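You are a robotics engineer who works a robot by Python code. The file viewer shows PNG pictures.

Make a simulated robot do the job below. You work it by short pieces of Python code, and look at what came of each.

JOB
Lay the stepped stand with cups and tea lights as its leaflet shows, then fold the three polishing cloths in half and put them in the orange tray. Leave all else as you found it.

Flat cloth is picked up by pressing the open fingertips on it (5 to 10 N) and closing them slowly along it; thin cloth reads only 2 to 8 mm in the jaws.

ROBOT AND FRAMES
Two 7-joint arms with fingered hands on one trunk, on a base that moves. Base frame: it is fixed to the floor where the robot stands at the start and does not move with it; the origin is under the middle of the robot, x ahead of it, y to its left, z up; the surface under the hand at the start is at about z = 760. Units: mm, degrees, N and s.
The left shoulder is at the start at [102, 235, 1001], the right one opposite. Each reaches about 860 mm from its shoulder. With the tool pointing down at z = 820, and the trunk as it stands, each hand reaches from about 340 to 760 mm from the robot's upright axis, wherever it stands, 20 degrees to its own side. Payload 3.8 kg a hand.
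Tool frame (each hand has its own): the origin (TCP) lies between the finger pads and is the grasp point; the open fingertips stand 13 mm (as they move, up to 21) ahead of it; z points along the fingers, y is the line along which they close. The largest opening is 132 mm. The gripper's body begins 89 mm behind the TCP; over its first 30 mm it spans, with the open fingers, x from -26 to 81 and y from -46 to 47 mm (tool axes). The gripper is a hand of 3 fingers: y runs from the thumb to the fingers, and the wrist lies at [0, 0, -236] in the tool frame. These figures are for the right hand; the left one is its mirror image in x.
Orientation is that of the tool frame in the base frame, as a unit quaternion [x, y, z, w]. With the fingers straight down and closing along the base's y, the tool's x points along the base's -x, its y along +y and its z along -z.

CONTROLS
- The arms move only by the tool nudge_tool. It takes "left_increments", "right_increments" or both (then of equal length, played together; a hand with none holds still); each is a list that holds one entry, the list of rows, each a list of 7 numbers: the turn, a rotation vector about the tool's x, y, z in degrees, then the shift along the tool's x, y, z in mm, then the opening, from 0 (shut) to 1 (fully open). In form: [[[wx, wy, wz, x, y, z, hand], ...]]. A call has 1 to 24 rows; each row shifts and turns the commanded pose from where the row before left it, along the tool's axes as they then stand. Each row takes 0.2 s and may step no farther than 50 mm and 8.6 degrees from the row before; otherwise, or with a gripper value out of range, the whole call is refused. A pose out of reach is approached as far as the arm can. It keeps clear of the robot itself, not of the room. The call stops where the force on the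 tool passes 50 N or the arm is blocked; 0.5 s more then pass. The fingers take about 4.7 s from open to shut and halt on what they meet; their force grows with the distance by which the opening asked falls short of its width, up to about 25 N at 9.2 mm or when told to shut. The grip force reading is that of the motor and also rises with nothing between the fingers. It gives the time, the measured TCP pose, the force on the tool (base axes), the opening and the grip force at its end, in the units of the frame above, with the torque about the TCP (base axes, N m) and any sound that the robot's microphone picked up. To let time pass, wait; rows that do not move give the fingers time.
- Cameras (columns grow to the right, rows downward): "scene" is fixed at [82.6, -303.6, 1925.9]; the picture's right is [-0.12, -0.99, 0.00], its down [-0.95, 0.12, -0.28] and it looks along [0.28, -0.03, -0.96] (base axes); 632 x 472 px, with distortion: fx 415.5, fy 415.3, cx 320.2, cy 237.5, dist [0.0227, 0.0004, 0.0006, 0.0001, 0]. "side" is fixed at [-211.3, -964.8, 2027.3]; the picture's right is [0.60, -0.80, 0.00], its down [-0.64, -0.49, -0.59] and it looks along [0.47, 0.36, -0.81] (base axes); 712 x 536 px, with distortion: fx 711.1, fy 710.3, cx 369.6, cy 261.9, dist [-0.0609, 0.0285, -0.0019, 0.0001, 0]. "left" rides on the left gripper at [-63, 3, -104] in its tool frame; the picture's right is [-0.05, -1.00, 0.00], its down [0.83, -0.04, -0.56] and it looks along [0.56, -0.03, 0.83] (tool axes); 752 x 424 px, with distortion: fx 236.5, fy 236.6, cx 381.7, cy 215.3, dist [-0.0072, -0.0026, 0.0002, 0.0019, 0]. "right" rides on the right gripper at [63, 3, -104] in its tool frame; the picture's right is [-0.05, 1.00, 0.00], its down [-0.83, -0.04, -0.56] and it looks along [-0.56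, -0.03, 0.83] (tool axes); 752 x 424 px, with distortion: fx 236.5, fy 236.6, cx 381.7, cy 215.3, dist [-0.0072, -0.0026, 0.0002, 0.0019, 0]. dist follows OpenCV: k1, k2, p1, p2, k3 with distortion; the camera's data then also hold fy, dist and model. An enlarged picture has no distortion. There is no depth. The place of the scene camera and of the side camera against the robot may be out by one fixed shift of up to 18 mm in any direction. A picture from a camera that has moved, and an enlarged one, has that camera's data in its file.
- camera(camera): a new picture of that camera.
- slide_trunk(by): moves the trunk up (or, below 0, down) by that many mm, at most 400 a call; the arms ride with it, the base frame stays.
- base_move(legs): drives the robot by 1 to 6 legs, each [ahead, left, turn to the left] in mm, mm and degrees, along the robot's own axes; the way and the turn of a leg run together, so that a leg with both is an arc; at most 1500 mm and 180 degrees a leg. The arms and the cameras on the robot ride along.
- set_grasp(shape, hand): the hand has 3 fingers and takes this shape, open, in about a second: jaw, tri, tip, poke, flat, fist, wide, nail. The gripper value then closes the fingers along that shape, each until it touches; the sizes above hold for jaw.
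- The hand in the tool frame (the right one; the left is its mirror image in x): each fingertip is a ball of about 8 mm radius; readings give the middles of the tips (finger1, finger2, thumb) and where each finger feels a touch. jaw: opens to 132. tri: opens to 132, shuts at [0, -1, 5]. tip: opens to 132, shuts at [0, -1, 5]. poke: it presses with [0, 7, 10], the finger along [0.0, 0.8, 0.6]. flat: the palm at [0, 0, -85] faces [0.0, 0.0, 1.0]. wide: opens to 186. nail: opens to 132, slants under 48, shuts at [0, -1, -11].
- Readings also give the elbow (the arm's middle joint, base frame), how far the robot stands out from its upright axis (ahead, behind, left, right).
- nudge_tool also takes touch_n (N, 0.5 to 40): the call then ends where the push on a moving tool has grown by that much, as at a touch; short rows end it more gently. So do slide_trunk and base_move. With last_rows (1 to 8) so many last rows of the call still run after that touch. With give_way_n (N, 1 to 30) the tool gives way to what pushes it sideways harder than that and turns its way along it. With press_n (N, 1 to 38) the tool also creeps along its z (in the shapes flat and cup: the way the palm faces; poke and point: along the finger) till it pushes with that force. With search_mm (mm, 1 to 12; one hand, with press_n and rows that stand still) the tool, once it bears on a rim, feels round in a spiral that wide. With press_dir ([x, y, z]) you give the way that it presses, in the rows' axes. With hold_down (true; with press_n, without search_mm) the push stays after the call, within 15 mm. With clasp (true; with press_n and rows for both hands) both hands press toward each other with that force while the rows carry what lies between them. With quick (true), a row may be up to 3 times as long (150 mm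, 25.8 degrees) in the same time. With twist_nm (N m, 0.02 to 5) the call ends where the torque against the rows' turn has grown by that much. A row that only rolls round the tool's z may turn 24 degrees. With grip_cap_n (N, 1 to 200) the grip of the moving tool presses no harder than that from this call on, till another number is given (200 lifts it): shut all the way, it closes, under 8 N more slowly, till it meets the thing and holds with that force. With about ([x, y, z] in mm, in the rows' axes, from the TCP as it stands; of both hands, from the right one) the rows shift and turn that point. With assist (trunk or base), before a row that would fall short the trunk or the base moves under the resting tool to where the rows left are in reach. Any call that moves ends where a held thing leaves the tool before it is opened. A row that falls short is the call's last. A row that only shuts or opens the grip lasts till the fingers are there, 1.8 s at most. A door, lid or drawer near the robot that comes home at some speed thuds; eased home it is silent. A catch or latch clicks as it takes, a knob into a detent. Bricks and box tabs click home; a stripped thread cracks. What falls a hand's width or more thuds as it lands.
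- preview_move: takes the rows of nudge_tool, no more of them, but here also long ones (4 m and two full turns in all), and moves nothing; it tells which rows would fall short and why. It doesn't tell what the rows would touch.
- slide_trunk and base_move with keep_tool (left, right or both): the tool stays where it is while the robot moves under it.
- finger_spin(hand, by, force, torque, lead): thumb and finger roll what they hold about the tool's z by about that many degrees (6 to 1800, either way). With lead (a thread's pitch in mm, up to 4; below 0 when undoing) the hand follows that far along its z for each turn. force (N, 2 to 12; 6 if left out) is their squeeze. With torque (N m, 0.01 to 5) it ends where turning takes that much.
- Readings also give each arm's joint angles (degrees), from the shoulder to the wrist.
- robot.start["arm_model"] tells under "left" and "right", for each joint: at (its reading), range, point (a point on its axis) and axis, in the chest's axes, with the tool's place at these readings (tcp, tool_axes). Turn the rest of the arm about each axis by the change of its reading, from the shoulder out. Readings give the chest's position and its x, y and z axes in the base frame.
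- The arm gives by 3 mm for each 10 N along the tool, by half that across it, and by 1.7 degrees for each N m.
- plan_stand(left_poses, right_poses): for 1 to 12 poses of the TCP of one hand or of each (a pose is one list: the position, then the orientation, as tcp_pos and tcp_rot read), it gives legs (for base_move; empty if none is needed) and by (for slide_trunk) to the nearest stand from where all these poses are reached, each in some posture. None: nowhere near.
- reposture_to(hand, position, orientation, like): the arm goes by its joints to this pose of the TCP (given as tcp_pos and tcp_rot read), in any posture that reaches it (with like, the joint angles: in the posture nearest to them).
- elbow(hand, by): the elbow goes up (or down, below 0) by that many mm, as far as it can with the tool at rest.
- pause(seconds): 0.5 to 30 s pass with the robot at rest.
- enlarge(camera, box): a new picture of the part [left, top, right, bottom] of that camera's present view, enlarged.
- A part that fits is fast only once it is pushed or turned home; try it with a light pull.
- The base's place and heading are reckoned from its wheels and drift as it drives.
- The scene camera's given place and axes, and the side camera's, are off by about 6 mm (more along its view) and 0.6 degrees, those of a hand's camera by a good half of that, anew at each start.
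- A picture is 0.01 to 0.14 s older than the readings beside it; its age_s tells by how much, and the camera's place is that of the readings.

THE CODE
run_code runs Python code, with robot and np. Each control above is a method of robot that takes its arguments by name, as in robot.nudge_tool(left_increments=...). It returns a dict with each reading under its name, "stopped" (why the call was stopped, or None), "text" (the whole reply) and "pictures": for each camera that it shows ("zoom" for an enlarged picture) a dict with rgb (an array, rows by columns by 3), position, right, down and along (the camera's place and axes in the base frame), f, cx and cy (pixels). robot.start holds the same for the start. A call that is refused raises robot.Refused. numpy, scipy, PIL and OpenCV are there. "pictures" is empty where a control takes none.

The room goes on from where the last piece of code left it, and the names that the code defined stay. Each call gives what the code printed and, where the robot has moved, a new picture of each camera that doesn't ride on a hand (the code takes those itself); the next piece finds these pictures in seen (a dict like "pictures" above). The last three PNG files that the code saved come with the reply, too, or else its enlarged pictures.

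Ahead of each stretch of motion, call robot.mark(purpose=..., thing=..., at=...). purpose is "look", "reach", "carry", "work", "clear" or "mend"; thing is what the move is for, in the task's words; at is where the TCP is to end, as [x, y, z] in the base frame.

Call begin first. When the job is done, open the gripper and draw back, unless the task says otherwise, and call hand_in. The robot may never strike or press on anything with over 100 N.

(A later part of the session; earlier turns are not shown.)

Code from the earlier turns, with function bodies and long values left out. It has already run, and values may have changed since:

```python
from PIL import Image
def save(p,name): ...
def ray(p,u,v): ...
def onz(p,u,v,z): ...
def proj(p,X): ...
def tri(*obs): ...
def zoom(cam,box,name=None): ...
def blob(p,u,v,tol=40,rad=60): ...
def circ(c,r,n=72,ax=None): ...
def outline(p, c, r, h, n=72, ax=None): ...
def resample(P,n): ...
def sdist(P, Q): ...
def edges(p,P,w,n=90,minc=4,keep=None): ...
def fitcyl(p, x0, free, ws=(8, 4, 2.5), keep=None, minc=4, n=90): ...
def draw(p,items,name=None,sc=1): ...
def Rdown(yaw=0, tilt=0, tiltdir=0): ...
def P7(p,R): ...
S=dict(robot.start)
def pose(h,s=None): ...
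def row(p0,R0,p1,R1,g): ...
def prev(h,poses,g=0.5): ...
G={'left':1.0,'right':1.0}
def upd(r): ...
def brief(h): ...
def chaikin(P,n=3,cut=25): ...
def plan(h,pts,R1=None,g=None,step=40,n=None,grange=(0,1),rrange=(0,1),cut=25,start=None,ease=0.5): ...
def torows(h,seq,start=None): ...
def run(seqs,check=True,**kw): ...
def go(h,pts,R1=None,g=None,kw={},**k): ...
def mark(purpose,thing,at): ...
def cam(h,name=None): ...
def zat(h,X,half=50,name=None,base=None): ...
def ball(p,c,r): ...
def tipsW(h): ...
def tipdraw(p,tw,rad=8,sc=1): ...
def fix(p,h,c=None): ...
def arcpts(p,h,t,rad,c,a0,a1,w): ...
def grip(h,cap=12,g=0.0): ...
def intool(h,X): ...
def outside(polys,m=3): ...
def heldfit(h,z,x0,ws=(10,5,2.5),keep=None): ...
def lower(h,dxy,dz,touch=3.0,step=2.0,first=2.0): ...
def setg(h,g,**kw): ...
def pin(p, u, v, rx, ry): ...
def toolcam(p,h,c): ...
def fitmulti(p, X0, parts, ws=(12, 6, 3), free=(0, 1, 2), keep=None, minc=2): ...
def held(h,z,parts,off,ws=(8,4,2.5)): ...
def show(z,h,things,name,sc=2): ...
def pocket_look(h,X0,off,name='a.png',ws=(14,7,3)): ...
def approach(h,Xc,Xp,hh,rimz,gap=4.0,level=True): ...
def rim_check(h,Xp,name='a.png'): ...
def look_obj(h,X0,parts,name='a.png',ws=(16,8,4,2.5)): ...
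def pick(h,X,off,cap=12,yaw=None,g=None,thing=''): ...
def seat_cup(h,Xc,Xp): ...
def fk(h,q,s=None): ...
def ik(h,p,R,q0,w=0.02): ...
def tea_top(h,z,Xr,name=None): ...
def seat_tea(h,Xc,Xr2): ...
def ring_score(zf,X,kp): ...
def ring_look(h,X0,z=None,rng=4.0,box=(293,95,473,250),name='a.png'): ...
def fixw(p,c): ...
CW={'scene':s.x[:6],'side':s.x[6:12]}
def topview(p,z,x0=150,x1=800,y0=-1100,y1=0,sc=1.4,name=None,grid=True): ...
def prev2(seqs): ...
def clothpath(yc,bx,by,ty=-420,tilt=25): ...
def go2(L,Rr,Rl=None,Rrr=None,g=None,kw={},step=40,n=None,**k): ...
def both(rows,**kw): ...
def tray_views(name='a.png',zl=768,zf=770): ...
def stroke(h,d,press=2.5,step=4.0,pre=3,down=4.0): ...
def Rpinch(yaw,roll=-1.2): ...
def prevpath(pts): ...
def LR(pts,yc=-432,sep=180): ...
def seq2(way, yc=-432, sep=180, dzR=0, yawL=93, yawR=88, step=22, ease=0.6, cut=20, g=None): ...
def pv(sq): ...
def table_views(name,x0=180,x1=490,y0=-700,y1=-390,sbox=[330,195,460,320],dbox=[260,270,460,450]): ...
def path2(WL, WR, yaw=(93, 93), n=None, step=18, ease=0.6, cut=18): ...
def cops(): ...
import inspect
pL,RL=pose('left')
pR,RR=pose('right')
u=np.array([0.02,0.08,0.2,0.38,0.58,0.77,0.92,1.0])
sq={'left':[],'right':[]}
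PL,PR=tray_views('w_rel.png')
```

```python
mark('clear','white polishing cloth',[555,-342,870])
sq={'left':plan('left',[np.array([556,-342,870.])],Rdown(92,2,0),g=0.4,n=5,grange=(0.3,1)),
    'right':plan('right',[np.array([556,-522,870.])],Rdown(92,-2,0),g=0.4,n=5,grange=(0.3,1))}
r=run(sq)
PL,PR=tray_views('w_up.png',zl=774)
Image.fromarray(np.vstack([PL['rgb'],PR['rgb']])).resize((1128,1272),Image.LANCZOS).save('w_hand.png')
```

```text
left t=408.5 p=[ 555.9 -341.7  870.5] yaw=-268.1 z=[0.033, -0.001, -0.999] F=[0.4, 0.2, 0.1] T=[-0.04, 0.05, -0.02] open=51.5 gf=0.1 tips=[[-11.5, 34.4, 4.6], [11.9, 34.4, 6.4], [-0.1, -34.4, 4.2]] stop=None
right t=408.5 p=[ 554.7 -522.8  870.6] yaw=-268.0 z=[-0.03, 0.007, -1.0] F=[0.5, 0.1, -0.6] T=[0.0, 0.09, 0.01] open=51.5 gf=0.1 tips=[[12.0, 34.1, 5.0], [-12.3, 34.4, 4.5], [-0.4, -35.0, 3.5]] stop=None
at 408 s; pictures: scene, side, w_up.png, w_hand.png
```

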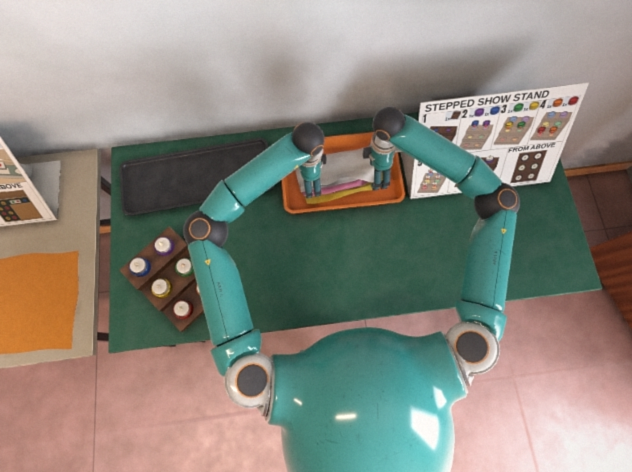

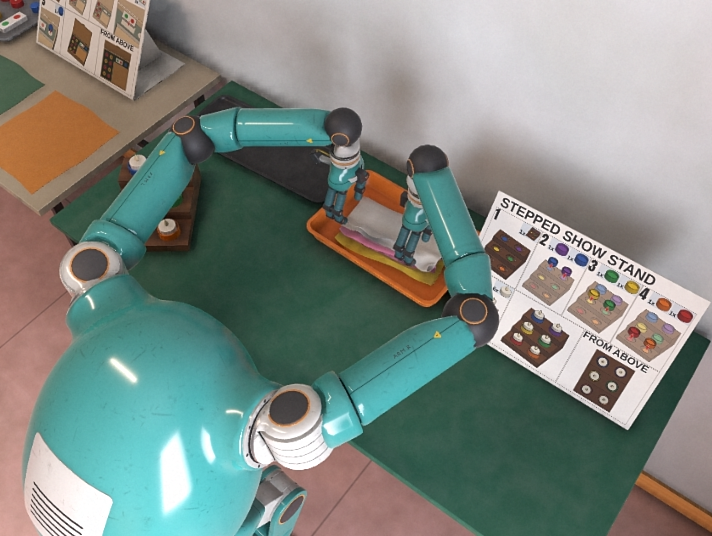

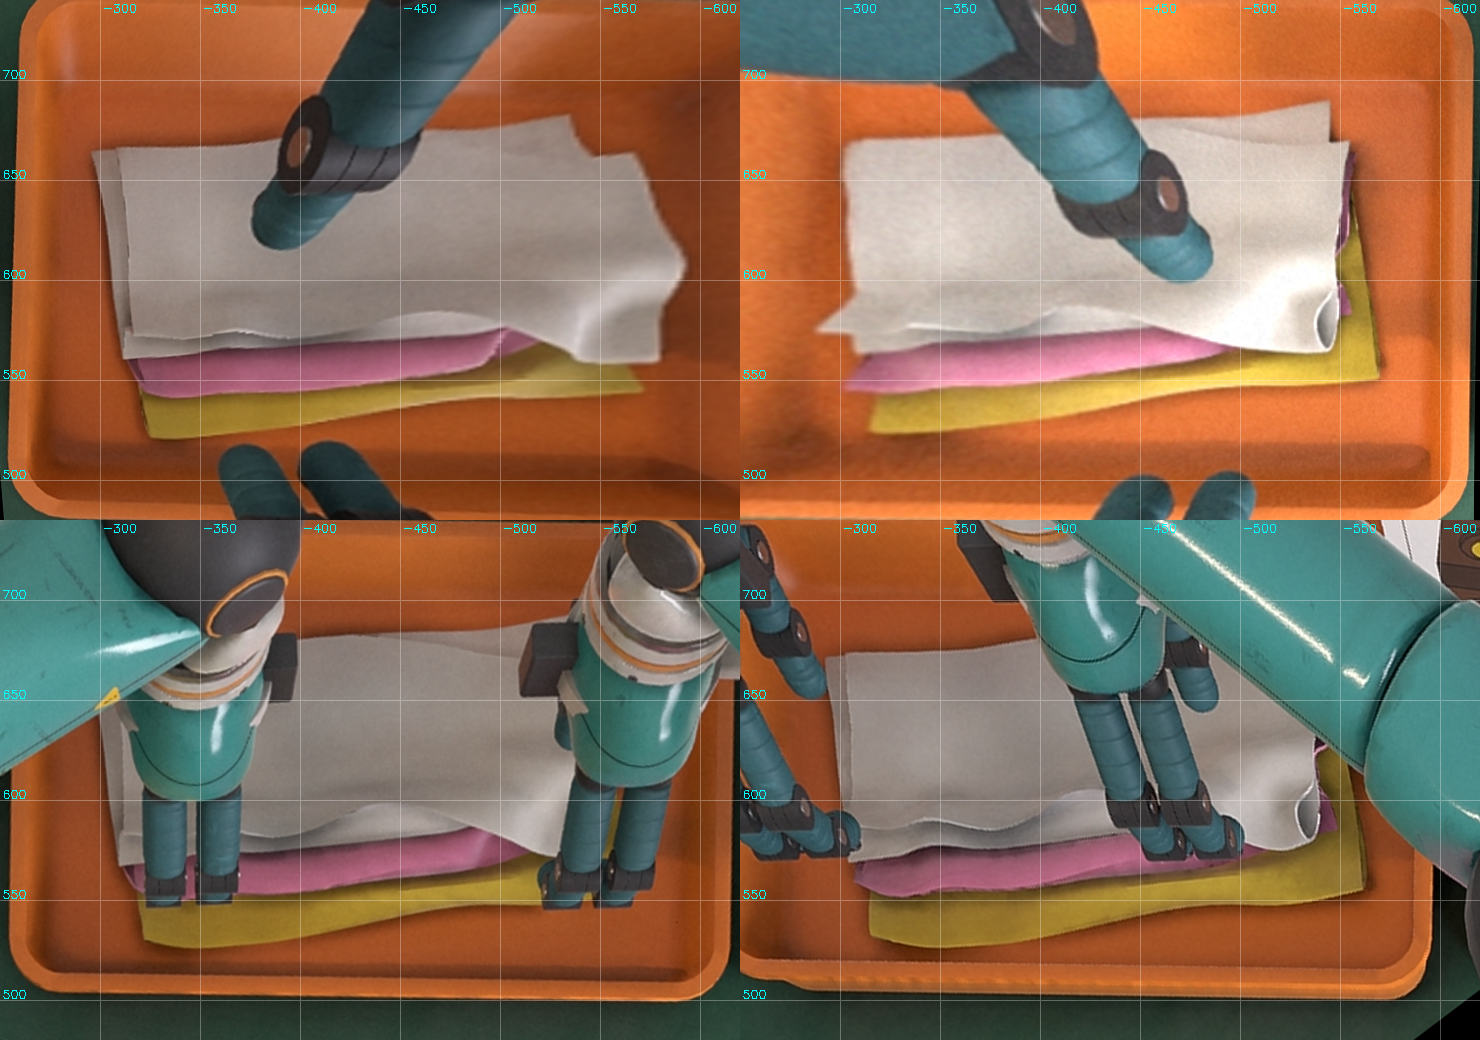

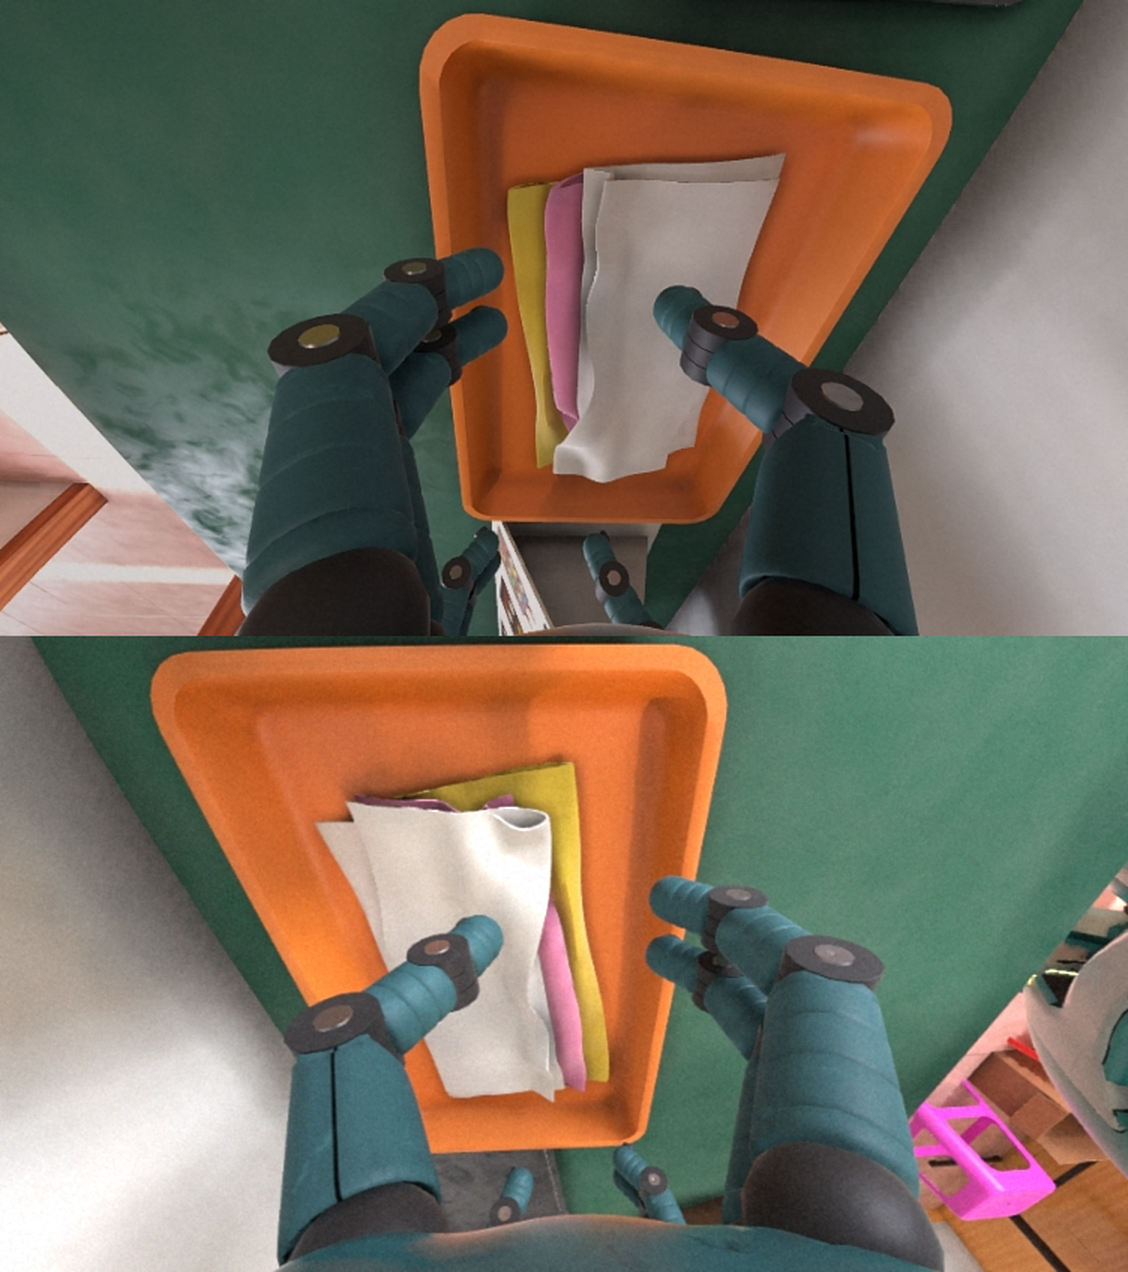

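```python
ZLa=zoom('left',[320,80,560,215],'zl1.png')
ZRa=zoom('right',[190,70,410,194],'zr1.png')
ZLb=zoom('left',[340,250,500,340],'zl2.png')
```

```text
at 408 s; pictures: zl1.png, zr1.png, zl2.png
```

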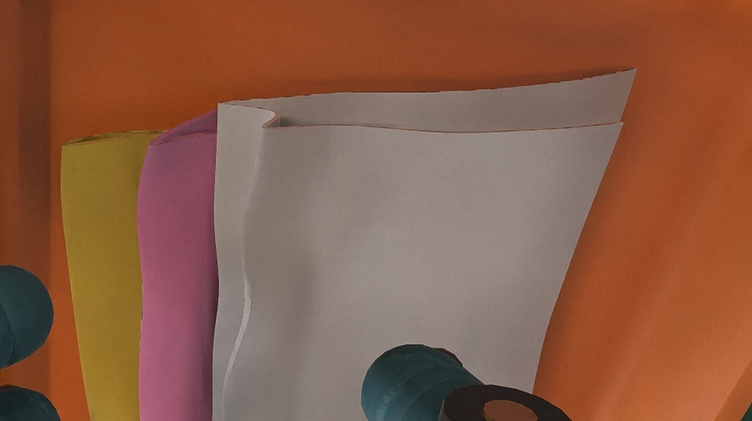

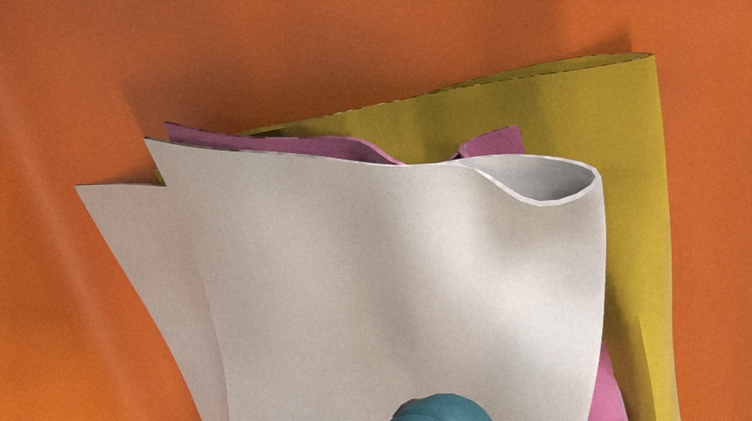

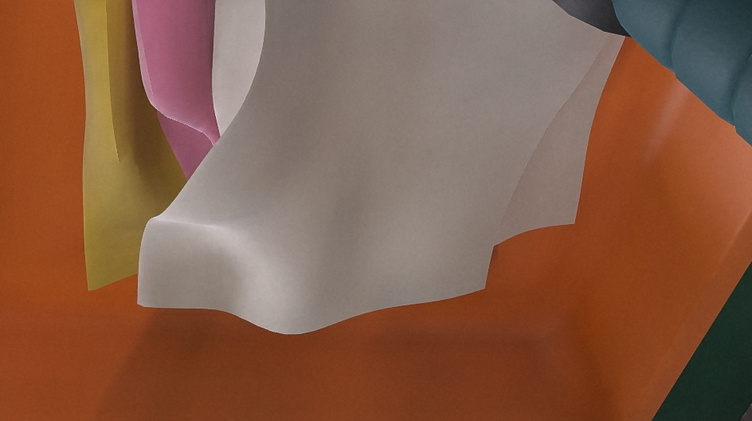

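```python
def fz(z,h):
    q=dict(z); q['tcp']=pose(h); return fix(q,h)
a=fz(ZLa,'left'); b=fz(ZRa,'right'); c=fz(ZLb,'left')
print('right bottom corner',tri((b,75,185),(c,575,223)))
print('right top corner',tri((b,145,138),(c,485,290)))
print('bump',tri((b,410,166),(c,292,334)))
print('fold right',tri((b,601,180),(c,138,303)))
print('yellow right fold',tri((b,654,55),(c,88,291)))
print('left corners',onz(a,636,69,769).round(1),onz(a,622,123,771).round(1))
ZRb=zoom('right',[270,250,430,340],'zr2.png')
```

```text
right bottom corner (array([ 690.2, -543.8,  768.8]), [2.2, 2.2])
right top corner (array([ 662. , -556.1,  783.3]), [2.1, 2.1])
bump (array([ 602. , -551.9,  800.1]), [1.2, 1.2])
fold right (array([ 561.2, -546.8,  794.9]), [2.5, 2.5])
yellow right fold (array([ 547.9, -569. ,  776.6]), [2.9, 2.9])
left corners [ 668.  -296.1  769. ] [ 668.6 -308.8  771. ]
at 408 s; pictures: zr2.png
```

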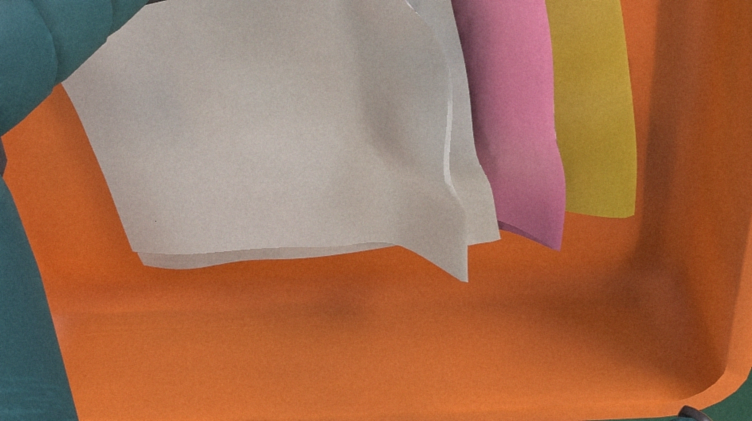

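```python
ZLc=zoom('left',[330,190,490,280]); ZRc=zoom('right',[280,170,440,260])
zs=fixw(zoom('scene',[318,160,378,205]),CW['scene']); zd=fixw(zoom('side',[350,205,430,265]),CW['side'])
k=dict(x0=535,x1=690,y0=-570,y1=-370,sc=3.6)
ims=[topview(fz(ZLc,'left'),780,**k),topview(fz(ZRc,'right'),780,**k),topview(zs,780,**k),topview(zd,780,**k)]
Image.fromarray(np.vstack([np.hstack(ims[:2]),np.hstack(ims[2:])])).save('lobe.png')
Image.fromarray(np.vstack([ZLc['rgb'],ZRc['rgb']])).save('lobe2.png')
print({k:v for k,v in S.items() if k not in('text','pictures')})
```

```text
{'stopped': None, 'time_s': 408.5, 'left_tcp_pos': [555.9, -341.7, 870.5], 'left_tcp_rot': [0.719, -0.695, 0.012, -0.011], 'left_ft_force': [0.4, 0.2, 0.1], 'left_wrist_torque': [-0.04, 0.05, -0.02], 'left_opening': 51.5, 'left_gripper_force': 0.1, 'left_shape': 'jaw', 'left_fingertips': [[-11.5, 34.4, 4.6], [11.9, 34.4, 6.4], [-0.1, -34.4, 4.2]], 'left_joint angles': [127.3, 44.3, -72.3, 76.8, -83.8, 97.3, 63.1], 'left_elbow': [382.1, -97.9, 1060.1], 'right_tcp_pos': [554.7, -522.8, 870.6], 'right_tcp_rot': [0.719, -0.695, -0.013, 0.008], 'right_ft_force': [0.5, 0.1, -0.6], 'right_wrist_torque': [0.0, 0.09, 0.01], 'right_opening': 51.5, 'right_gripper_force': 0.1, 'right_shape': 'jaw', 'right_fingertips': [[12.0, 34.1, 5.0], [-12.3, 34.4, 4.5], [-0.4, -35.0, 3.5]], 'right_joint angles': [120.7, 53.9, -65.2, 80.2, 95.8, -102.9, -126.9], 'right_elbow': [370.0, -744.3, 1041.9], 'trunk travel left (down, up)': [-295.0, 186.0], 'robot x, y, heading': [-37.5, -394.0, 0.1], 'stands out': [660.0, 290.0, 360.0, 420.0], 'chest position': [22.7, -392.8, 997.8], 'chest axes': [[0.8409, 0.0027, -0.5412], [-0.0033, 1.0, 0.0], [0.5412, 0.0018, 0.8409]], 'arm_model': {'left': {'at': [108.1, 97.39, -53.92, 125.73, -69.58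, 97.66, -32.46], 'range': [[-66.0, 170.0], [-23.0, 147.0], [-147.0, 147.0], [2.0, 144.0], [-164.0, 164.0], [-115.0, 115.0], [-172.0, 172.0]], 'point': [[20.0, 173.9, 0.0], [39.4, 235.0, 25.5], [55.0, 324.6, 58.6], [108.5, 522.5, 157.3], [157.7, 458.3, 215.6], [232.9, 288.1, 295.2], [262.3, 288.1, 248.7]], 'axis': [[0.0, -0.9553, -0.2955], [-0.3106, -0.2809, 0.9081], [-0.1617, -0.9258, -0.3417], [0.8026, 0.0781, -0.5914], [-0.3716, 0.8409, -0.3934], [0.7173, 0.5291, 0.4534], [-0.5346, 0.0005, 0.8451]], 'slides': [False, False, False, False, False, False, False], 'tcp': [359.3, 288.0, 95.5], 'tool_axes': [[-0.8451, 0.0091, -0.5346], [0.0079, 1.0, 0.0044], [0.5346, -0.0005, -0.8451]]}, 'right': {'at': [144.71, 55.56, -76.71, 104.36, 117.74, -96.57, -7.52], 'range': [[-66.0, 170.0], [-23.0, 147.0], [-147.0, 147.0], [2.0, 144.0], [-164.0, 164.0], [-115.0, 115.0], [-172.0, 172.0]], 'point': [[20.0, -173.9, 0.0], [31.8, -232.0, 35.4], [75.6, -271.0, 112.3], [182.6, -335.2, 302.7], [200.9, -246.2, 343.8], [209.8, -46.7, 376.9], [239.8, -46.8, 330.8]], 'axis': [[0.0, -0.9553, 0.2955], [0.8163, -0.1707, -0.5519], [0.4529, -0.4039, 0.7948], [-0.8768, -0.0405, 0.4791], [0.044, 0.9855, 0.1637], [0.8318, -0.1268, 0.5403], [0.5446, -0.0011, -0.8387]], 'slides': [False, False, False, False, False, False, False], 'tcp': [338.5, -47.0, 178.7], 'tool_axes': [[-0.8387, -0.0041, -0.5446], [-0.0029, 1.0, -0.0032], [0.5446, -0.0011, -0.8387]]}}, "right joints allow a turn about the tool's z of": [300.0, -40.0], 'left_mean force': [-1.75, 0.65, 6.88], 'right_mean force': [0.55, 0.36, -0.14], 'right_touch': [[9.1, 17.6, 6.1], [-8.7, 17.3, 5.7], [0.8, -18.1, 3.8]], "left joints allow a turn about the tool's z of": [230.0, -110.0], 'left_touch': [None, None, [-2.9, -32.9, 13.8]], 'stopped in row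 7 (left hand)': "the force on the tool changed by as much as was asked; the commanded pose now lies on the row's line, as far along as the tool got", 'stopped in row 7 (right hand)': "the force on the tool changed by as much as was asked; the commanded pose now lies on the row's line, as far along as the tool got", 'stopped in row 8 (right hand)': "the force on the tool changed by as much as was asked; the commanded pose now lies on the row's line, as far along as the tool got", 'stopped in row 5 (left hand)': 'the held thing left the tool; the commanded pose is now the measured one', 'stopped in row 12 (left hand)': 'the held thing left the tool; the commanded pose is now the measured one', 'taken': '', 'stopped in row 3 (right hand)': 'the held thing left the tool; the commanded pose is now the measured one', 'stopped in row 2 (right hand)': 'the held thing left the tool; the commanded pose is now the measured one', 'stopped in row 4 (right hand)': 'the held thing left the tool; the commanded pose is now the measured one'}
at 408 s; pictures: lobe.png, lobe2.png
```

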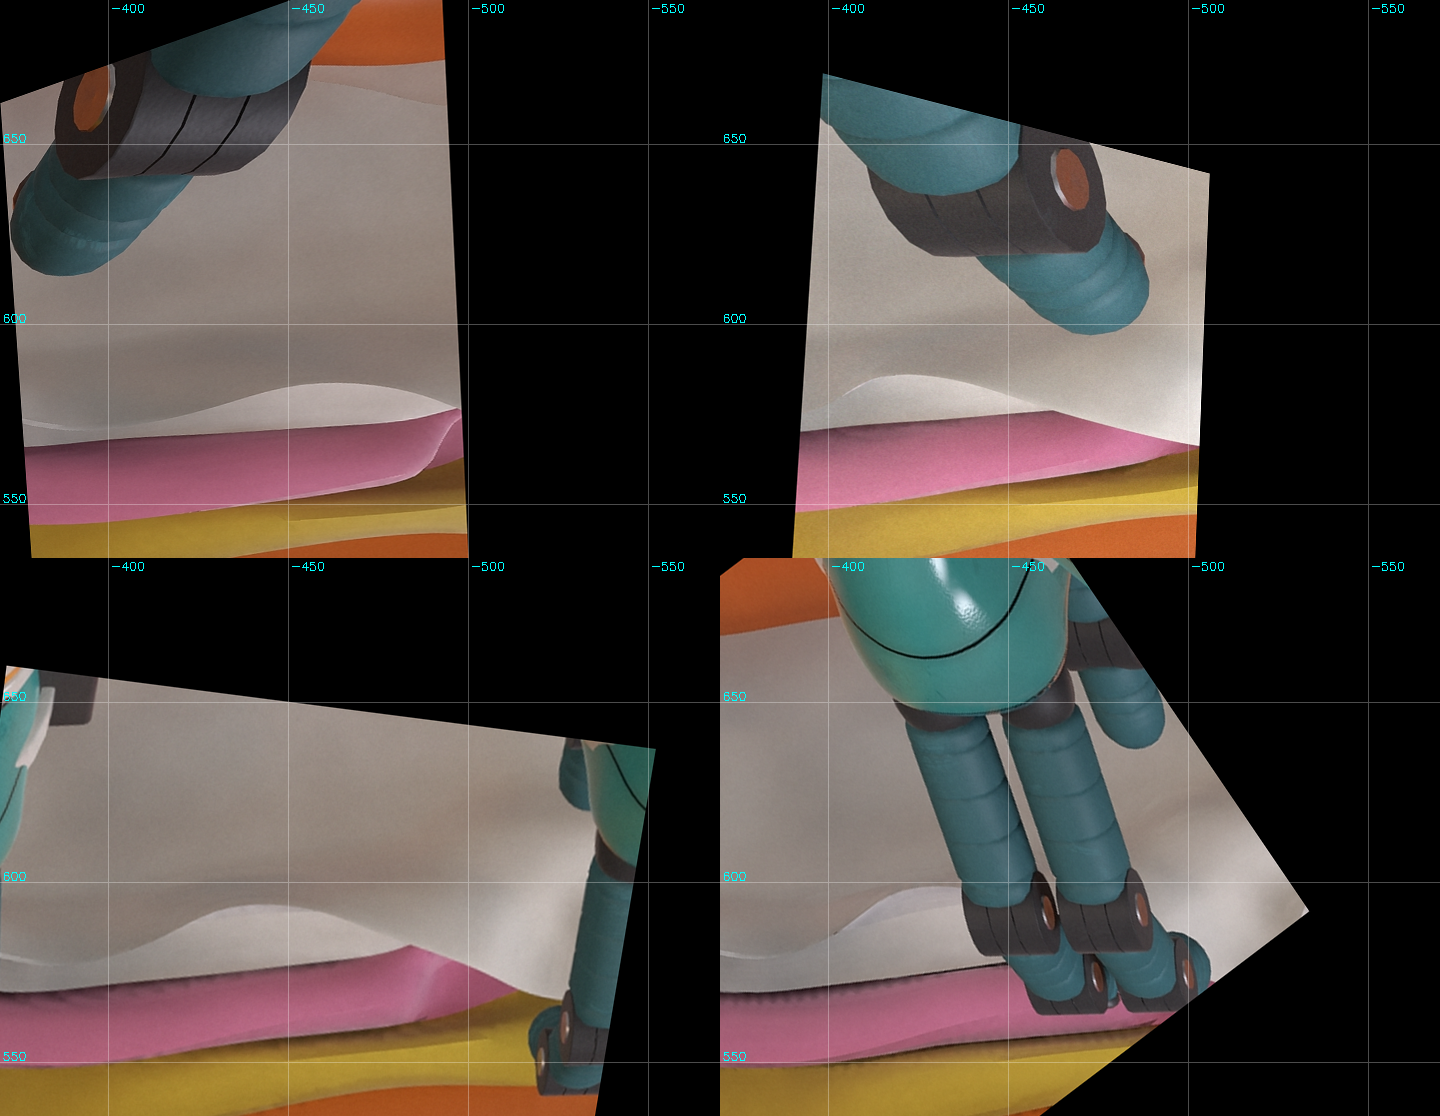

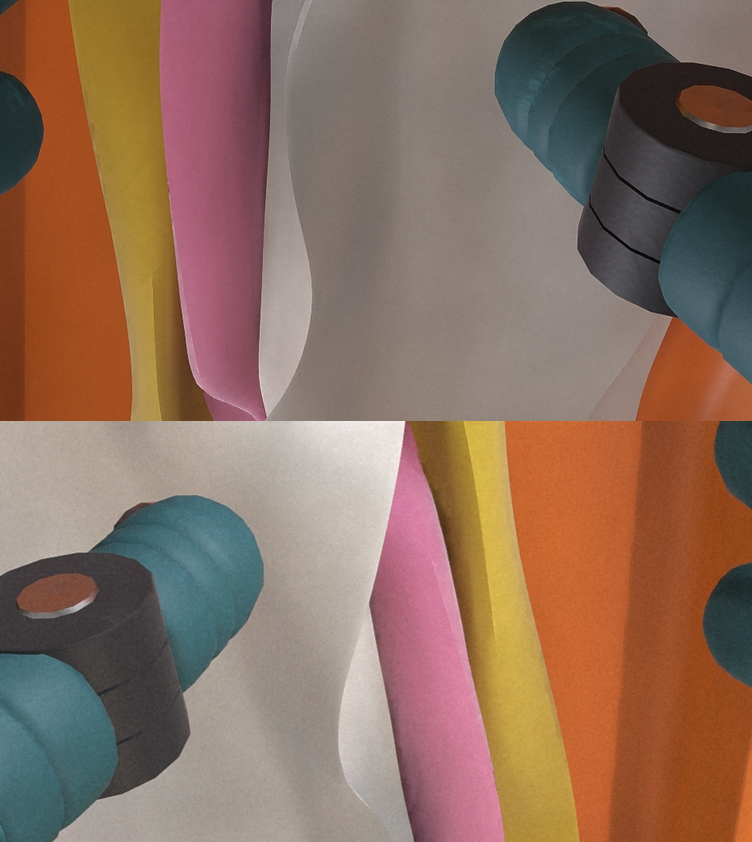

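```python
def Rh(yaw,ax,ay):
    # wrist leans by ax toward +x and ay toward +y (degrees)
    w=np.array([np.tan(np.radians(ax)),np.tan(np.radians(ay)),1.]); w/=np.linalg.norm(w)
    t=np.degrees(np.arccos(w[2])); d=np.degrees(np.arctan2(-w[1],-w[0]))
    return Rdown(yaw,t,d)
def model(h,p,R,yt=14.5):
    m=-1 if h=='left' else 1; B=[]
    def seg(a,b,r0,r1,n=6):
        for s in np.linspace(0,1,n): B.append(list(np.array(a,float)*(1-s)+np.array(b,float)*s)+[r0*(1-s)+r1*s])
    for x,sg in((12,1),(-12,1),(0,-1)):
        seg([x,sg*yt,5],[x,sg*(yt+24),-12],8,11); seg([x,sg*(yt+24),-12],[x,sg*(yt+42),-34],11,12); seg([x,sg*(yt+42),-34],[x,sg*25,-100],12,13)
    seg([0,0,-115],[0,0,-200],42,44); B.append([0,0,-236,52]); B.append([m*63,3,-110,24]); B.append([-m*48,0,-170,26])
    B=np.array(B); return p+R.apply(B[:,:3]),B[:,3]
def clear(pl,Rl,pr,Rr):
    A,ra=model('left',pl,Rl); Bq,rb=model('right',pr,Rr)
    D=np.linalg.norm(A[:,None]-Bq[None],axis=2)-ra[:,None]-rb[None]; return D.min()
def tips(p,R,yt=14.5): return p+R.apply([[12,yt,5],[-12,yt,5],[0,-yt,4]])
for yl,axl,ayl,yr,axr,ayr in [(92,10,30,92,0,-15),(110,5,32,110,5,-12),(120,0,32,120,8,-10),(135,-8,30,135,8,-5),(120,0,25,120,8,-15),(135,-8,25,135,10,-10)]:
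    Rl=Rh(yl,axl,ayl); Rr=Rh(yr,axr,ayr)
    tl=tips(np.zeros(3),Rl); tr=tips(np.zeros(3),Rr)
    pl=np.array([577,-442,784])-tl[2]
    j=np.argmin(tr[:,2]); pr=np.array([634,-468,785])-tr[j]
    print((yl,axl,ayl,yr,axr,ayr),'clear',round(clear(pl,Rl,pr,Rr),1),'\n L',tips(pl,Rl).round(0).tolist(),'\n R',tips(pr,Rr).round(0).tolist(),'wristR',(pr+[20,0,0]+Rr.apply([0,0,-236])).round(0))
    sq={'left':[(pl+[0,0,40],Rl,0.09),(pl,Rl,0.09),(pl,Rl,0.09)],'right':[(pr+[0,0,40],Rr,0.09),(pr,Rr,0.09),(pr+[22,3,0],Rr,0.09)]}
    print('  ',pv(sq)[1][:400])
```

```text
(92, 10, 30, 92, 0, -15) clear -2.2 
 L [[549.0, -453.0, 794.0], [547.0, -432.0, 782.0], [577.0, -442.0, 784.0]] 
 R [[634.0, -468.0, 785.0], [633.0, -445.0, 791.0], [663.0, -456.0, 789.0]] wristR [ 668. -518. 1021.]
   every row is in reach

(110, 5, 32, 110, 5, -12) clear 9.5 
 L [[554.0, -460.0, 796.0], [546.0, -441.0, 785.0], [577.0, -442.0, 784.0]] 
 R [[634.0, -468.0, 785.0], [626.0, -446.0, 790.0], [657.0, -447.0, 788.0]] wristR [ 684. -502. 1022.]
   right hand would fall short: row 3 (row 3: joint 7 at its end (1 is at the shoulder); short by 13.0 mm and 0.0 degrees; the last pose is in reach with the trunk moved by -50.0 mm; with assist the robot looks for a place from which the rows are in reach)

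(120, 0, 32, 120, 8, -10) clear 14.9 
 L [[558.0, -464.0, 796.0], [546.0, -446.0, 785.0], [577.0, -442.0, 784.0]] 
 R [[634.0, -468.0, 785.0], [622.0, -448.0, 790.0], [653.0, -443.0, 788.0]] wristR [ 694. -492. 1022.]
   right hand would fall short: row 1, 2, 3 (row 1: joint 7 at its end (1 is at the shoulder); short by 15.0 mm and 4.0 degrees; no clear posture reaches the last pose from here; it does with the base 100.0 mm ahead and 0.0 to the left; it does with the tool turned by [14.0, -25.0, -6.0] degrees about the base axes; with assist the robot looks for a place from which the rows are in reach)

(135, -8, 30, 135, 8, -5) clear 10.1 
 L [[564.0, -468.0, 796.0], [548.0, -454.0, 786.0], [577.0, -442.0, 784.0]] 
 R [[634.0, -468.0, 785.0], [617.0, -451.0, 789.0], [646.0, -439.0, 787.0]] wristR [ 689. -470. 1024.]
   right hand would fall short: row 1, 2, 3 (row 1: joint 7 at its end (1 is at the shoulder); short by 32.0 mm and 12.0 degrees; no clear posture reaches the last pose from here; it does with the base 100.0 mm ahead and 0.0 to the left; it does with the tool turned by [21.0, -21.0, -5.0] degrees about the base axes; with assist the robot looks for a place from which the rows are in reach)

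(120, 0, 25, 120, 8, -15) clear 14.7 
 L [[558.0, -465.0, 794.0], [546.0, -446.0, 785.0], [577.0, -442.0, 784.0]] 
 R [[634.0, -468.0, 785.0], [622.0, -448.0, 792.0], [654.0, -444.0, 790.0]] wristR [ 693. -513. 1019.]
   right hand would fall short: row 1, 2, 3 (row 1: joint 7 at its end (1 is at the shoulder); short by 14.0 mm and 4.0 degrees; the last pose is in reach with the trunk moved by -150.0 mm; with assist the robot looks for a place from which the rows are in reach)

(135, -8, 25, 135, 10, -10) clear 15.9 
 L [[564.0, -469.0, 794.0], [548.0, -454.0, 784.0], [577.0, -442.0, 784.0]] 
 R [[634.0, -468.0, 785.0], [618.0, -452.0, 791.0], [646.0, -439.0, 789.0]] wristR [ 697. -491. 1022.]
   right hand would fall short: row 1, 2, 3 (row 1: joint 7 at its end (1 is at the shoulder); short by 34.0 mm and 13.0 degrees; no clear posture reaches the last pose from here; it does with the base 100.0 mm ahead and 0.0 to the left; it does with the tool turned by [21.0, -21.0, -7.0] degrees about the base axes; with assist the robot looks for a place from which the rows are in reach)
at 408 s; pictures: scene, side
```

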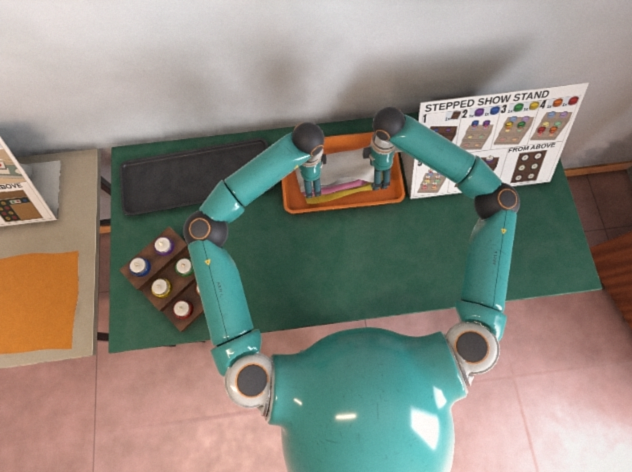

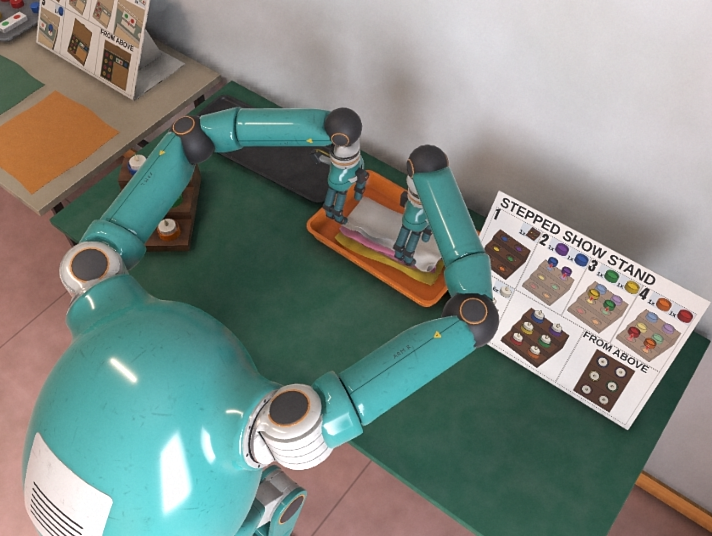

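```python
res=[]
for yr,axr,ayr in [(100,0,-15),(100,0,-20),(95,5,-20),(100,-5,-18)]:
    Rr=Rh(yr,axr,ayr); tr=tips(np.zeros(3),Rr); j=np.argmin(tr[:,2]); pr=np.array([635,-470,785])-tr[j]
    for yl in (92,105,120,135,150,165):
        for axl in (-25,-15,-5,5,15):
            for ayl in (10,20,30):
                Rl=Rh(yl,axl,ayl); tl=tips(np.zeros(3),Rl)
                for k in range(3):
                    if tl[k,2]>tl[:,2].min()+1.0: continue
                    pl=np.array([578,-443,784])-tl[k]; T=tips(pl,Rl)
                    if any((t[0]>580 and t[2]<806) for i,t in enumerate(T) if i!=k): continue
                    A,ra=model('left',pl,Rl)
                    res.append((round(clear(pl,Rl,pr,Rr),1),yr,axr,ayr,yl,axl,ayl,k,round((A[:,2]-ra)[[i for i in range(len(ra)) if i%18>2]].min(),0),T.round(0).tolist()))
res.sort(key=lambda r:-r[0])
for yl in (92,105,120,135,150,165):
    for r in [r for r in res if r[4]==yl][:3]: print(r)
```

```text
(np.float64(1.0), 95, 5, -20, 92, 15, 30, 2, np.float64(778.0), [[551.0, -453.0, 796.0], [549.0, -432.0, 784.0], [578.0, -443.0, 784.0]])
(np.float64(0.7), 100, 0, -20, 92, 15, 30, 2, np.float64(778.0), [[551.0, -453.0, 796.0], [549.0, -432.0, 784.0], [578.0, -443.0, 784.0]])
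(np.float64(-0.4), 100, 0, -15, 92, 15, 30, 2, np.float64(778.0), [[551.0, -453.0, 796.0], [549.0, -432.0, 784.0], [578.0, -443.0, 784.0]])
(np.float64(8.8), 95, 5, -20, 105, 5, 30, 2, np.float64(779.0), [[553.0, -460.0, 795.0], [547.0, -439.0, 783.0], [578.0, -443.0, 784.0]])
(np.float64(8.1), 100, 0, -20, 105, 5, 30, 2, np.float64(779.0), [[553.0, -460.0, 795.0], [547.0, -439.0, 783.0], [578.0, -443.0, 784.0]])
(np.float64(7.8), 95, 5, -20, 105, 15, 30, 2, np.float64(777.0), [[555.0, -459.0, 798.0], [547.0, -438.0, 788.0], [578.0, -443.0, 784.0]])
(np.float64(15.6), 95, 5, -20, 120, 5, 30, 2, np.float64(778.0), [[559.0, -465.0, 797.0], [547.0, -446.0, 788.0], [578.0, -443.0, 784.0]])
(np.float64(15.4), 95, 5, -20, 120, 15, 30, 2, np.float64(776.0), [[561.0, -464.0, 800.0], [548.0, -445.0, 792.0], [578.0, -443.0, 784.0]])
(np.float64(14.4), 100, 0, -20, 120, 5, 30, 2, np.float64(778.0), [[559.0, -465.0, 797.0], [547.0, -446.0, 788.0], [578.0, -443.0, 784.0]])
(np.float64(21.0), 95, 5, -20, 135, -5, 30, 2, np.float64(778.0), [[566.0, -469.0, 797.0], [549.0, -455.0, 787.0], [578.0, -443.0, 784.0]])
(np.float64(20.6), 95, 5, -20, 135, 5, 30, 2, np.float64(776.0), [[567.0, -468.0, 798.0], [549.0, -453.0, 791.0], [578.0, -443.0, 784.0]])
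(np.float64(19.0), 95, 5, -20, 135, -5, 20, 2, np.float64(780.0), [[566.0, -471.0, 792.0], [549.0, -455.0, 785.0], [578.0, -443.0, 784.0]])
(np.float64(17.5), 95, 5, -20, 150, -15, 20, 2, np.float64(780.0), [[573.0, -473.0, 792.0], [553.0, -462.0, 783.0], [578.0, -443.0, 784.0]])
(np.float64(16.2), 95, 5, -20, 150, -15, 30, 2, np.float64(778.0), [[572.0, -471.0, 797.0], [553.0, -462.0, 787.0], [578.0, -443.0, 784.0]])
(np.float64(14.9), 95, 5, -20, 150, -5, 10, 2, np.float64(782.0), [[574.0, -474.0, 788.0], [553.0, -462.0, 784.0], [578.0, -443.0, 784.0]])
(np.float64(7.9), 95, 5, -20, 165, -25, 30, 2, np.float64(777.0), [[579.0, -470.0, 799.0], [558.0, -467.0, 788.0], [578.0, -443.0, 784.0]])
(np.float64(4.4), 100, 0, -20, 165, -25, 30, 2, np.float64(777.0), [[579.0, -470.0, 799.0], [558.0, -467.0, 788.0], [578.0, -443.0, 784.0]])
(np.float64(4.3), 100, 0, -15, 165, -25, 30, 2, np.float64(777.0), [[579.0, -470.0, 799.0], [558.0, -467.0, 788.0], [578.0, -443.0, 784.0]])
at 408 s; pictures: none, as the robot has not moved
```

```python
pl0,Rl0=pose('left'); q=fix(PL,'left')
def tl_(u,v,xp):
    o,d=ray(q,u/1.5,v/1.5); o=Rl0.inv().apply(o-pl0); d=Rl0.inv().apply(d); return (o+d*(xp-o[0])/d[0]).round(1)
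print('thumb 51',tl_(727,321,-10),tl_(841,396,-12))
print('thumb 26',tl_(689,317,-10),tl_(806,384,-12))
print('thumb 6',tl_(646,317,-10),tl_(765,375,-12))
print('fing 51',tl_(413,269,-21),tl_(321,337,-23))
print('fing 26',tl_(453,266,-21),tl_(358,328,-23))
print('fing 6',tl_(497,268,-21),tl_(401,324,-23))
```

```text
thumb 51 [-10.  -43.9 -14.2] [-12.  -57.  -46.1]
thumb 26 [-10.  -32.8 -12.9] [-12.  -51.  -42.6]
thumb 6 [-10.  -19.8 -13.9] [-12.  -42.7 -40. ]
fing 51 [-21.   47.  -11.6] [-23.   51.3 -46.7]
fing 26 [-21.   36.7  -8.5] [-23.   45.9 -43.3]
fing 6 [-21.   24.2  -8.5] [-23.   38.1 -41.3]
at 408 s; pictures: none, as the robot has not moved
```

```python
def model(h,p,R,yt=14.5):
    m=-1 if h=='left' else 1; B=[]
    def seg(a,b,r0,r1,n=6):
        for s in np.linspace(0,1,n): B.append(list(np.array(a,float)*(1-s)+np.array(b,float)*s)+[r0*(1-s)+r1*s])
    for x in(12,-12):
        seg([x,yt,5],[x,28,-8.5],8,10.5); seg([x,28,-8.5],[x,41,-42],10.5,12); seg([x,41,-42],[x,28,-100],12,13)
    seg([0,-yt,4],[0,-24.5,-13.5],8,11); seg([0,-24.5,-13.5],[0,-45,-41],11,13); seg([0,-45,-41],[0,-28,-100],13,14)
    seg([0,0,-115],[0,0,-200],42,44); B.append([0,0,-236,52]); B.append([m*63,3,-110,24]); B.append([-m*48,0,-170,26])
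    B=np.array(B); return p+R.apply(B[:,:3]),B[:,3]
Rr=Rh(97,3,-19); tr=tips(np.zeros(3),Rr); j=np.argmin(tr[:,2]); pr=np.array([634,-470,785])-tr[j]
print(tips(pr,Rr).round(0))
for yl,axl,ayl in [(92,14,25),(105,8,25),(115,5,25),(120,3,22),(125,0,22),(135,-3,20)]:
    Rl=Rh(yl,axl,ayl); tl=tips(np.zeros(3),Rl); pl=np.array([578,-443,784])-tl[2]
    A,ra=model('left',pl,Rl)
    print((yl,axl,ayl),round(clear(pl,Rl,pr,Rr),1),tips(pl,Rl).round(0).tolist(),A[[41,47]].round(0).tolist())
    sq={'left':[(pl+[0,0,40],Rl,0.09),(pl,Rl,0.09),(pl,Rl,0.09)],'right':[(pr+[0,0,40],Rr,0.09),(pr,Rr,0.09),(pr+[22,3,0],Rr,0.09)]}
    print('  ',pv(sq)[1][:300])
```

```text
[[ 634. -470.  785.]
 [ 631. -447.  793.]
 [ 661. -455.  790.]]
(92, 14, 25) 4.2 [[551.0, -454.0, 795.0], [549.0, -432.0, 785.0], [578.0, -443.0, 784.0]] [[592.0, -436.0, 797.0], [618.0, -425.0, 817.0]]
   every row is in reach

(105, 8, 25) 10.5 [[554.0, -460.0, 794.0], [547.0, -439.0, 785.0], [578.0, -443.0, 784.0]] [[590.0, -434.0, 797.0], [613.0, -418.0, 817.0]]
   every row is in reach

(115, 5, 25) 14.3 [[557.0, -464.0, 795.0], [547.0, -444.0, 786.0], [578.0, -443.0, 784.0]] [[588.0, -432.0, 797.0], [609.0, -413.0, 817.0]]
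   every row is in reach

(120, 3, 22) 15.4 [[559.0, -466.0, 793.0], [547.0, -447.0, 786.0], [578.0, -443.0, 784.0]] [[587.0, -432.0, 798.0], [606.0, -412.0, 819.0]]
   every row is in reach

(125, 0, 22) 17.6 [[561.0, -468.0, 793.0], [547.0, -450.0, 786.0], [578.0, -443.0, 784.0]] [[586.0, -431.0, 798.0], [603.0, -410.0, 819.0]]
   every row is in reach

(135, -3, 20) 20.4 [[566.0, -471.0, 792.0], [549.0, -455.0, 786.0], [578.0, -443.0, 784.0]] [[584.0, -430.0, 798.0], [598.0, -407.0, 820.0]]
   every row is in reach
at 408 s; pictures: scene, side
```

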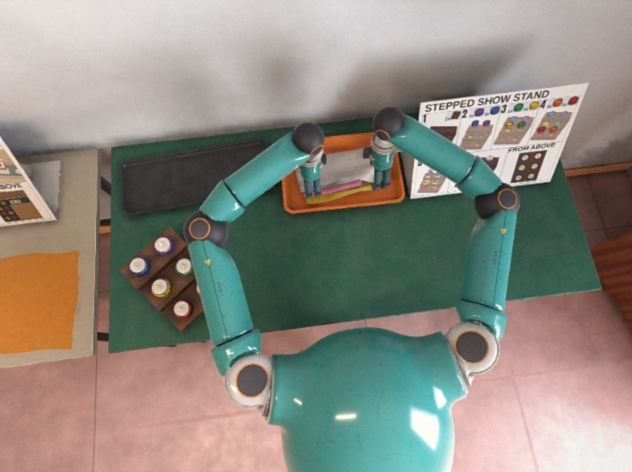

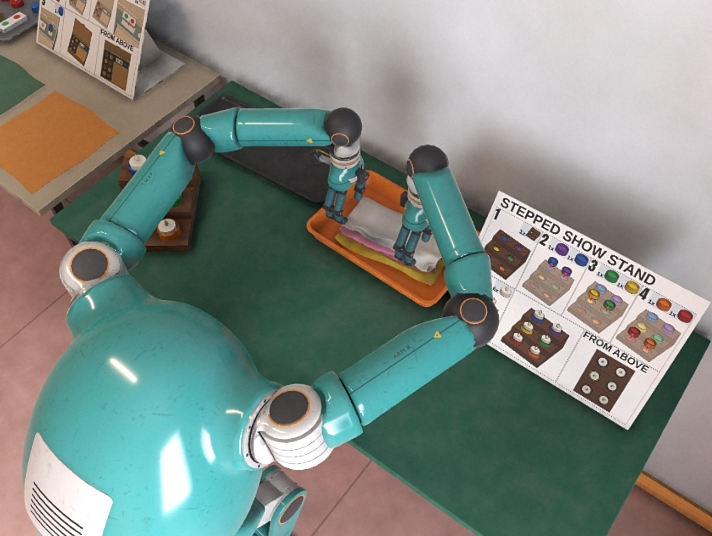

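```python
Rl=Rh(125,0,22); tl=tips(np.zeros(3),Rl,15); PIN=np.array([578,-443,784.])-tl[2]
Rr=Rh(97,3,-19); tr=tips(np.zeros(3),Rr,15); STK=np.array([634,-471,785.])-tr[0]
print(PIN,STK)
mark('mend','white polishing cloth',PIN)
hl=PIN+[-7,0,27]; hr=STK+[0,0,22]
sq={'left':plan('left',[hl+[0,12,22],hl],Rl,g=0.1,n=10,grange=(0,0.3),rrange=(0,0.9)),
    'right':plan('right',[hr+[-5,-12,22],hr],Rr,g=0.1,n=10,grange=(0,0.3),rrange=(0,0.9))}
print([round(clear(a[0],a[1],b[0],b[1]),0) for a,b in zip(sq['left'],sq['right'])])
print(pv(sq))
```

```text
[ 565.7 -449.5  790.9] [ 647.8 -459.5  793.5]
[np.float64(32.0), np.float64(29.0), np.float64(26.0), np.float64(24.0), np.float64(24.0), np.float64(25.0), np.float64(28.0), np.float64(32.0), np.float64(28.0), np.float64(24.0)]
(10, 'every row is in reach\n')
at 408 s; pictures: scene, side
```

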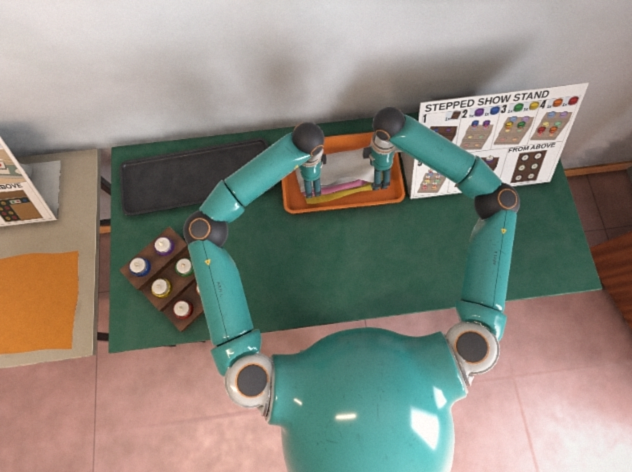

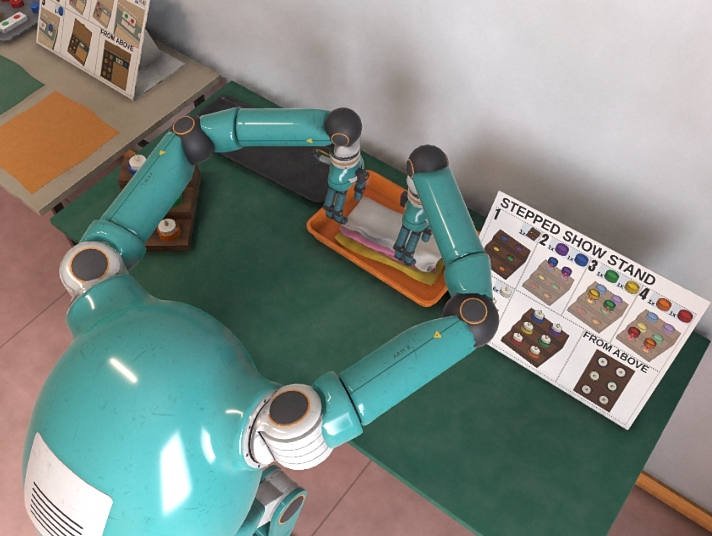

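```python
r=run(sq)
PL,PR=tray_views('w_hov.png',zl=778)
Image.fromarray(np.vstack([PL['rgb'],PR['rgb']])).resize((1128,1272),Image.LANCZOS).save('w_hand.png')
for h in('left','right'):
    p,R=pose(h); print(h,(p+R.apply(S[h+'_fingertips'])).round(1).tolist())
```

```text
left t=411.0 p=[ 559.  -449.5  817.8] yaw=-237.1 z=[-0.0, -0.378, -0.926] F=[0.8, 0.2, 0.4] T=[0.0, 0.11, -0.05] open=12.3 gf=0.0 tips=[[-12.6, 14.1, 5.1], [11.9, 14.3, 4.6], [0.6, -15.4, 3.8]] stop=None
right t=411.0 p=[ 648.7 -459.5  813.5] yaw=-262.9 z=[-0.048, 0.324, -0.945] F=[-0.4, 0.2, -0.4] T=[0.02, -0.07, -0.01] open=13.7 gf=0.0 tips=[[12.9, 15.0, 5.8], [-12.5, 13.4, 4.6], [0.2, -14.6, 4.5]] stop=None
left [[540.2, -449.4, 812.2], [554.1, -467.9, 820.3], [572.0, -443.2, 811.1]]
right [[635.0, -471.6, 803.9], [633.7, -448.0, 813.3], [663.0, -456.4, 809.1]]
at 411 s; pictures: scene, side, w_hov.png, w_hand.png
```

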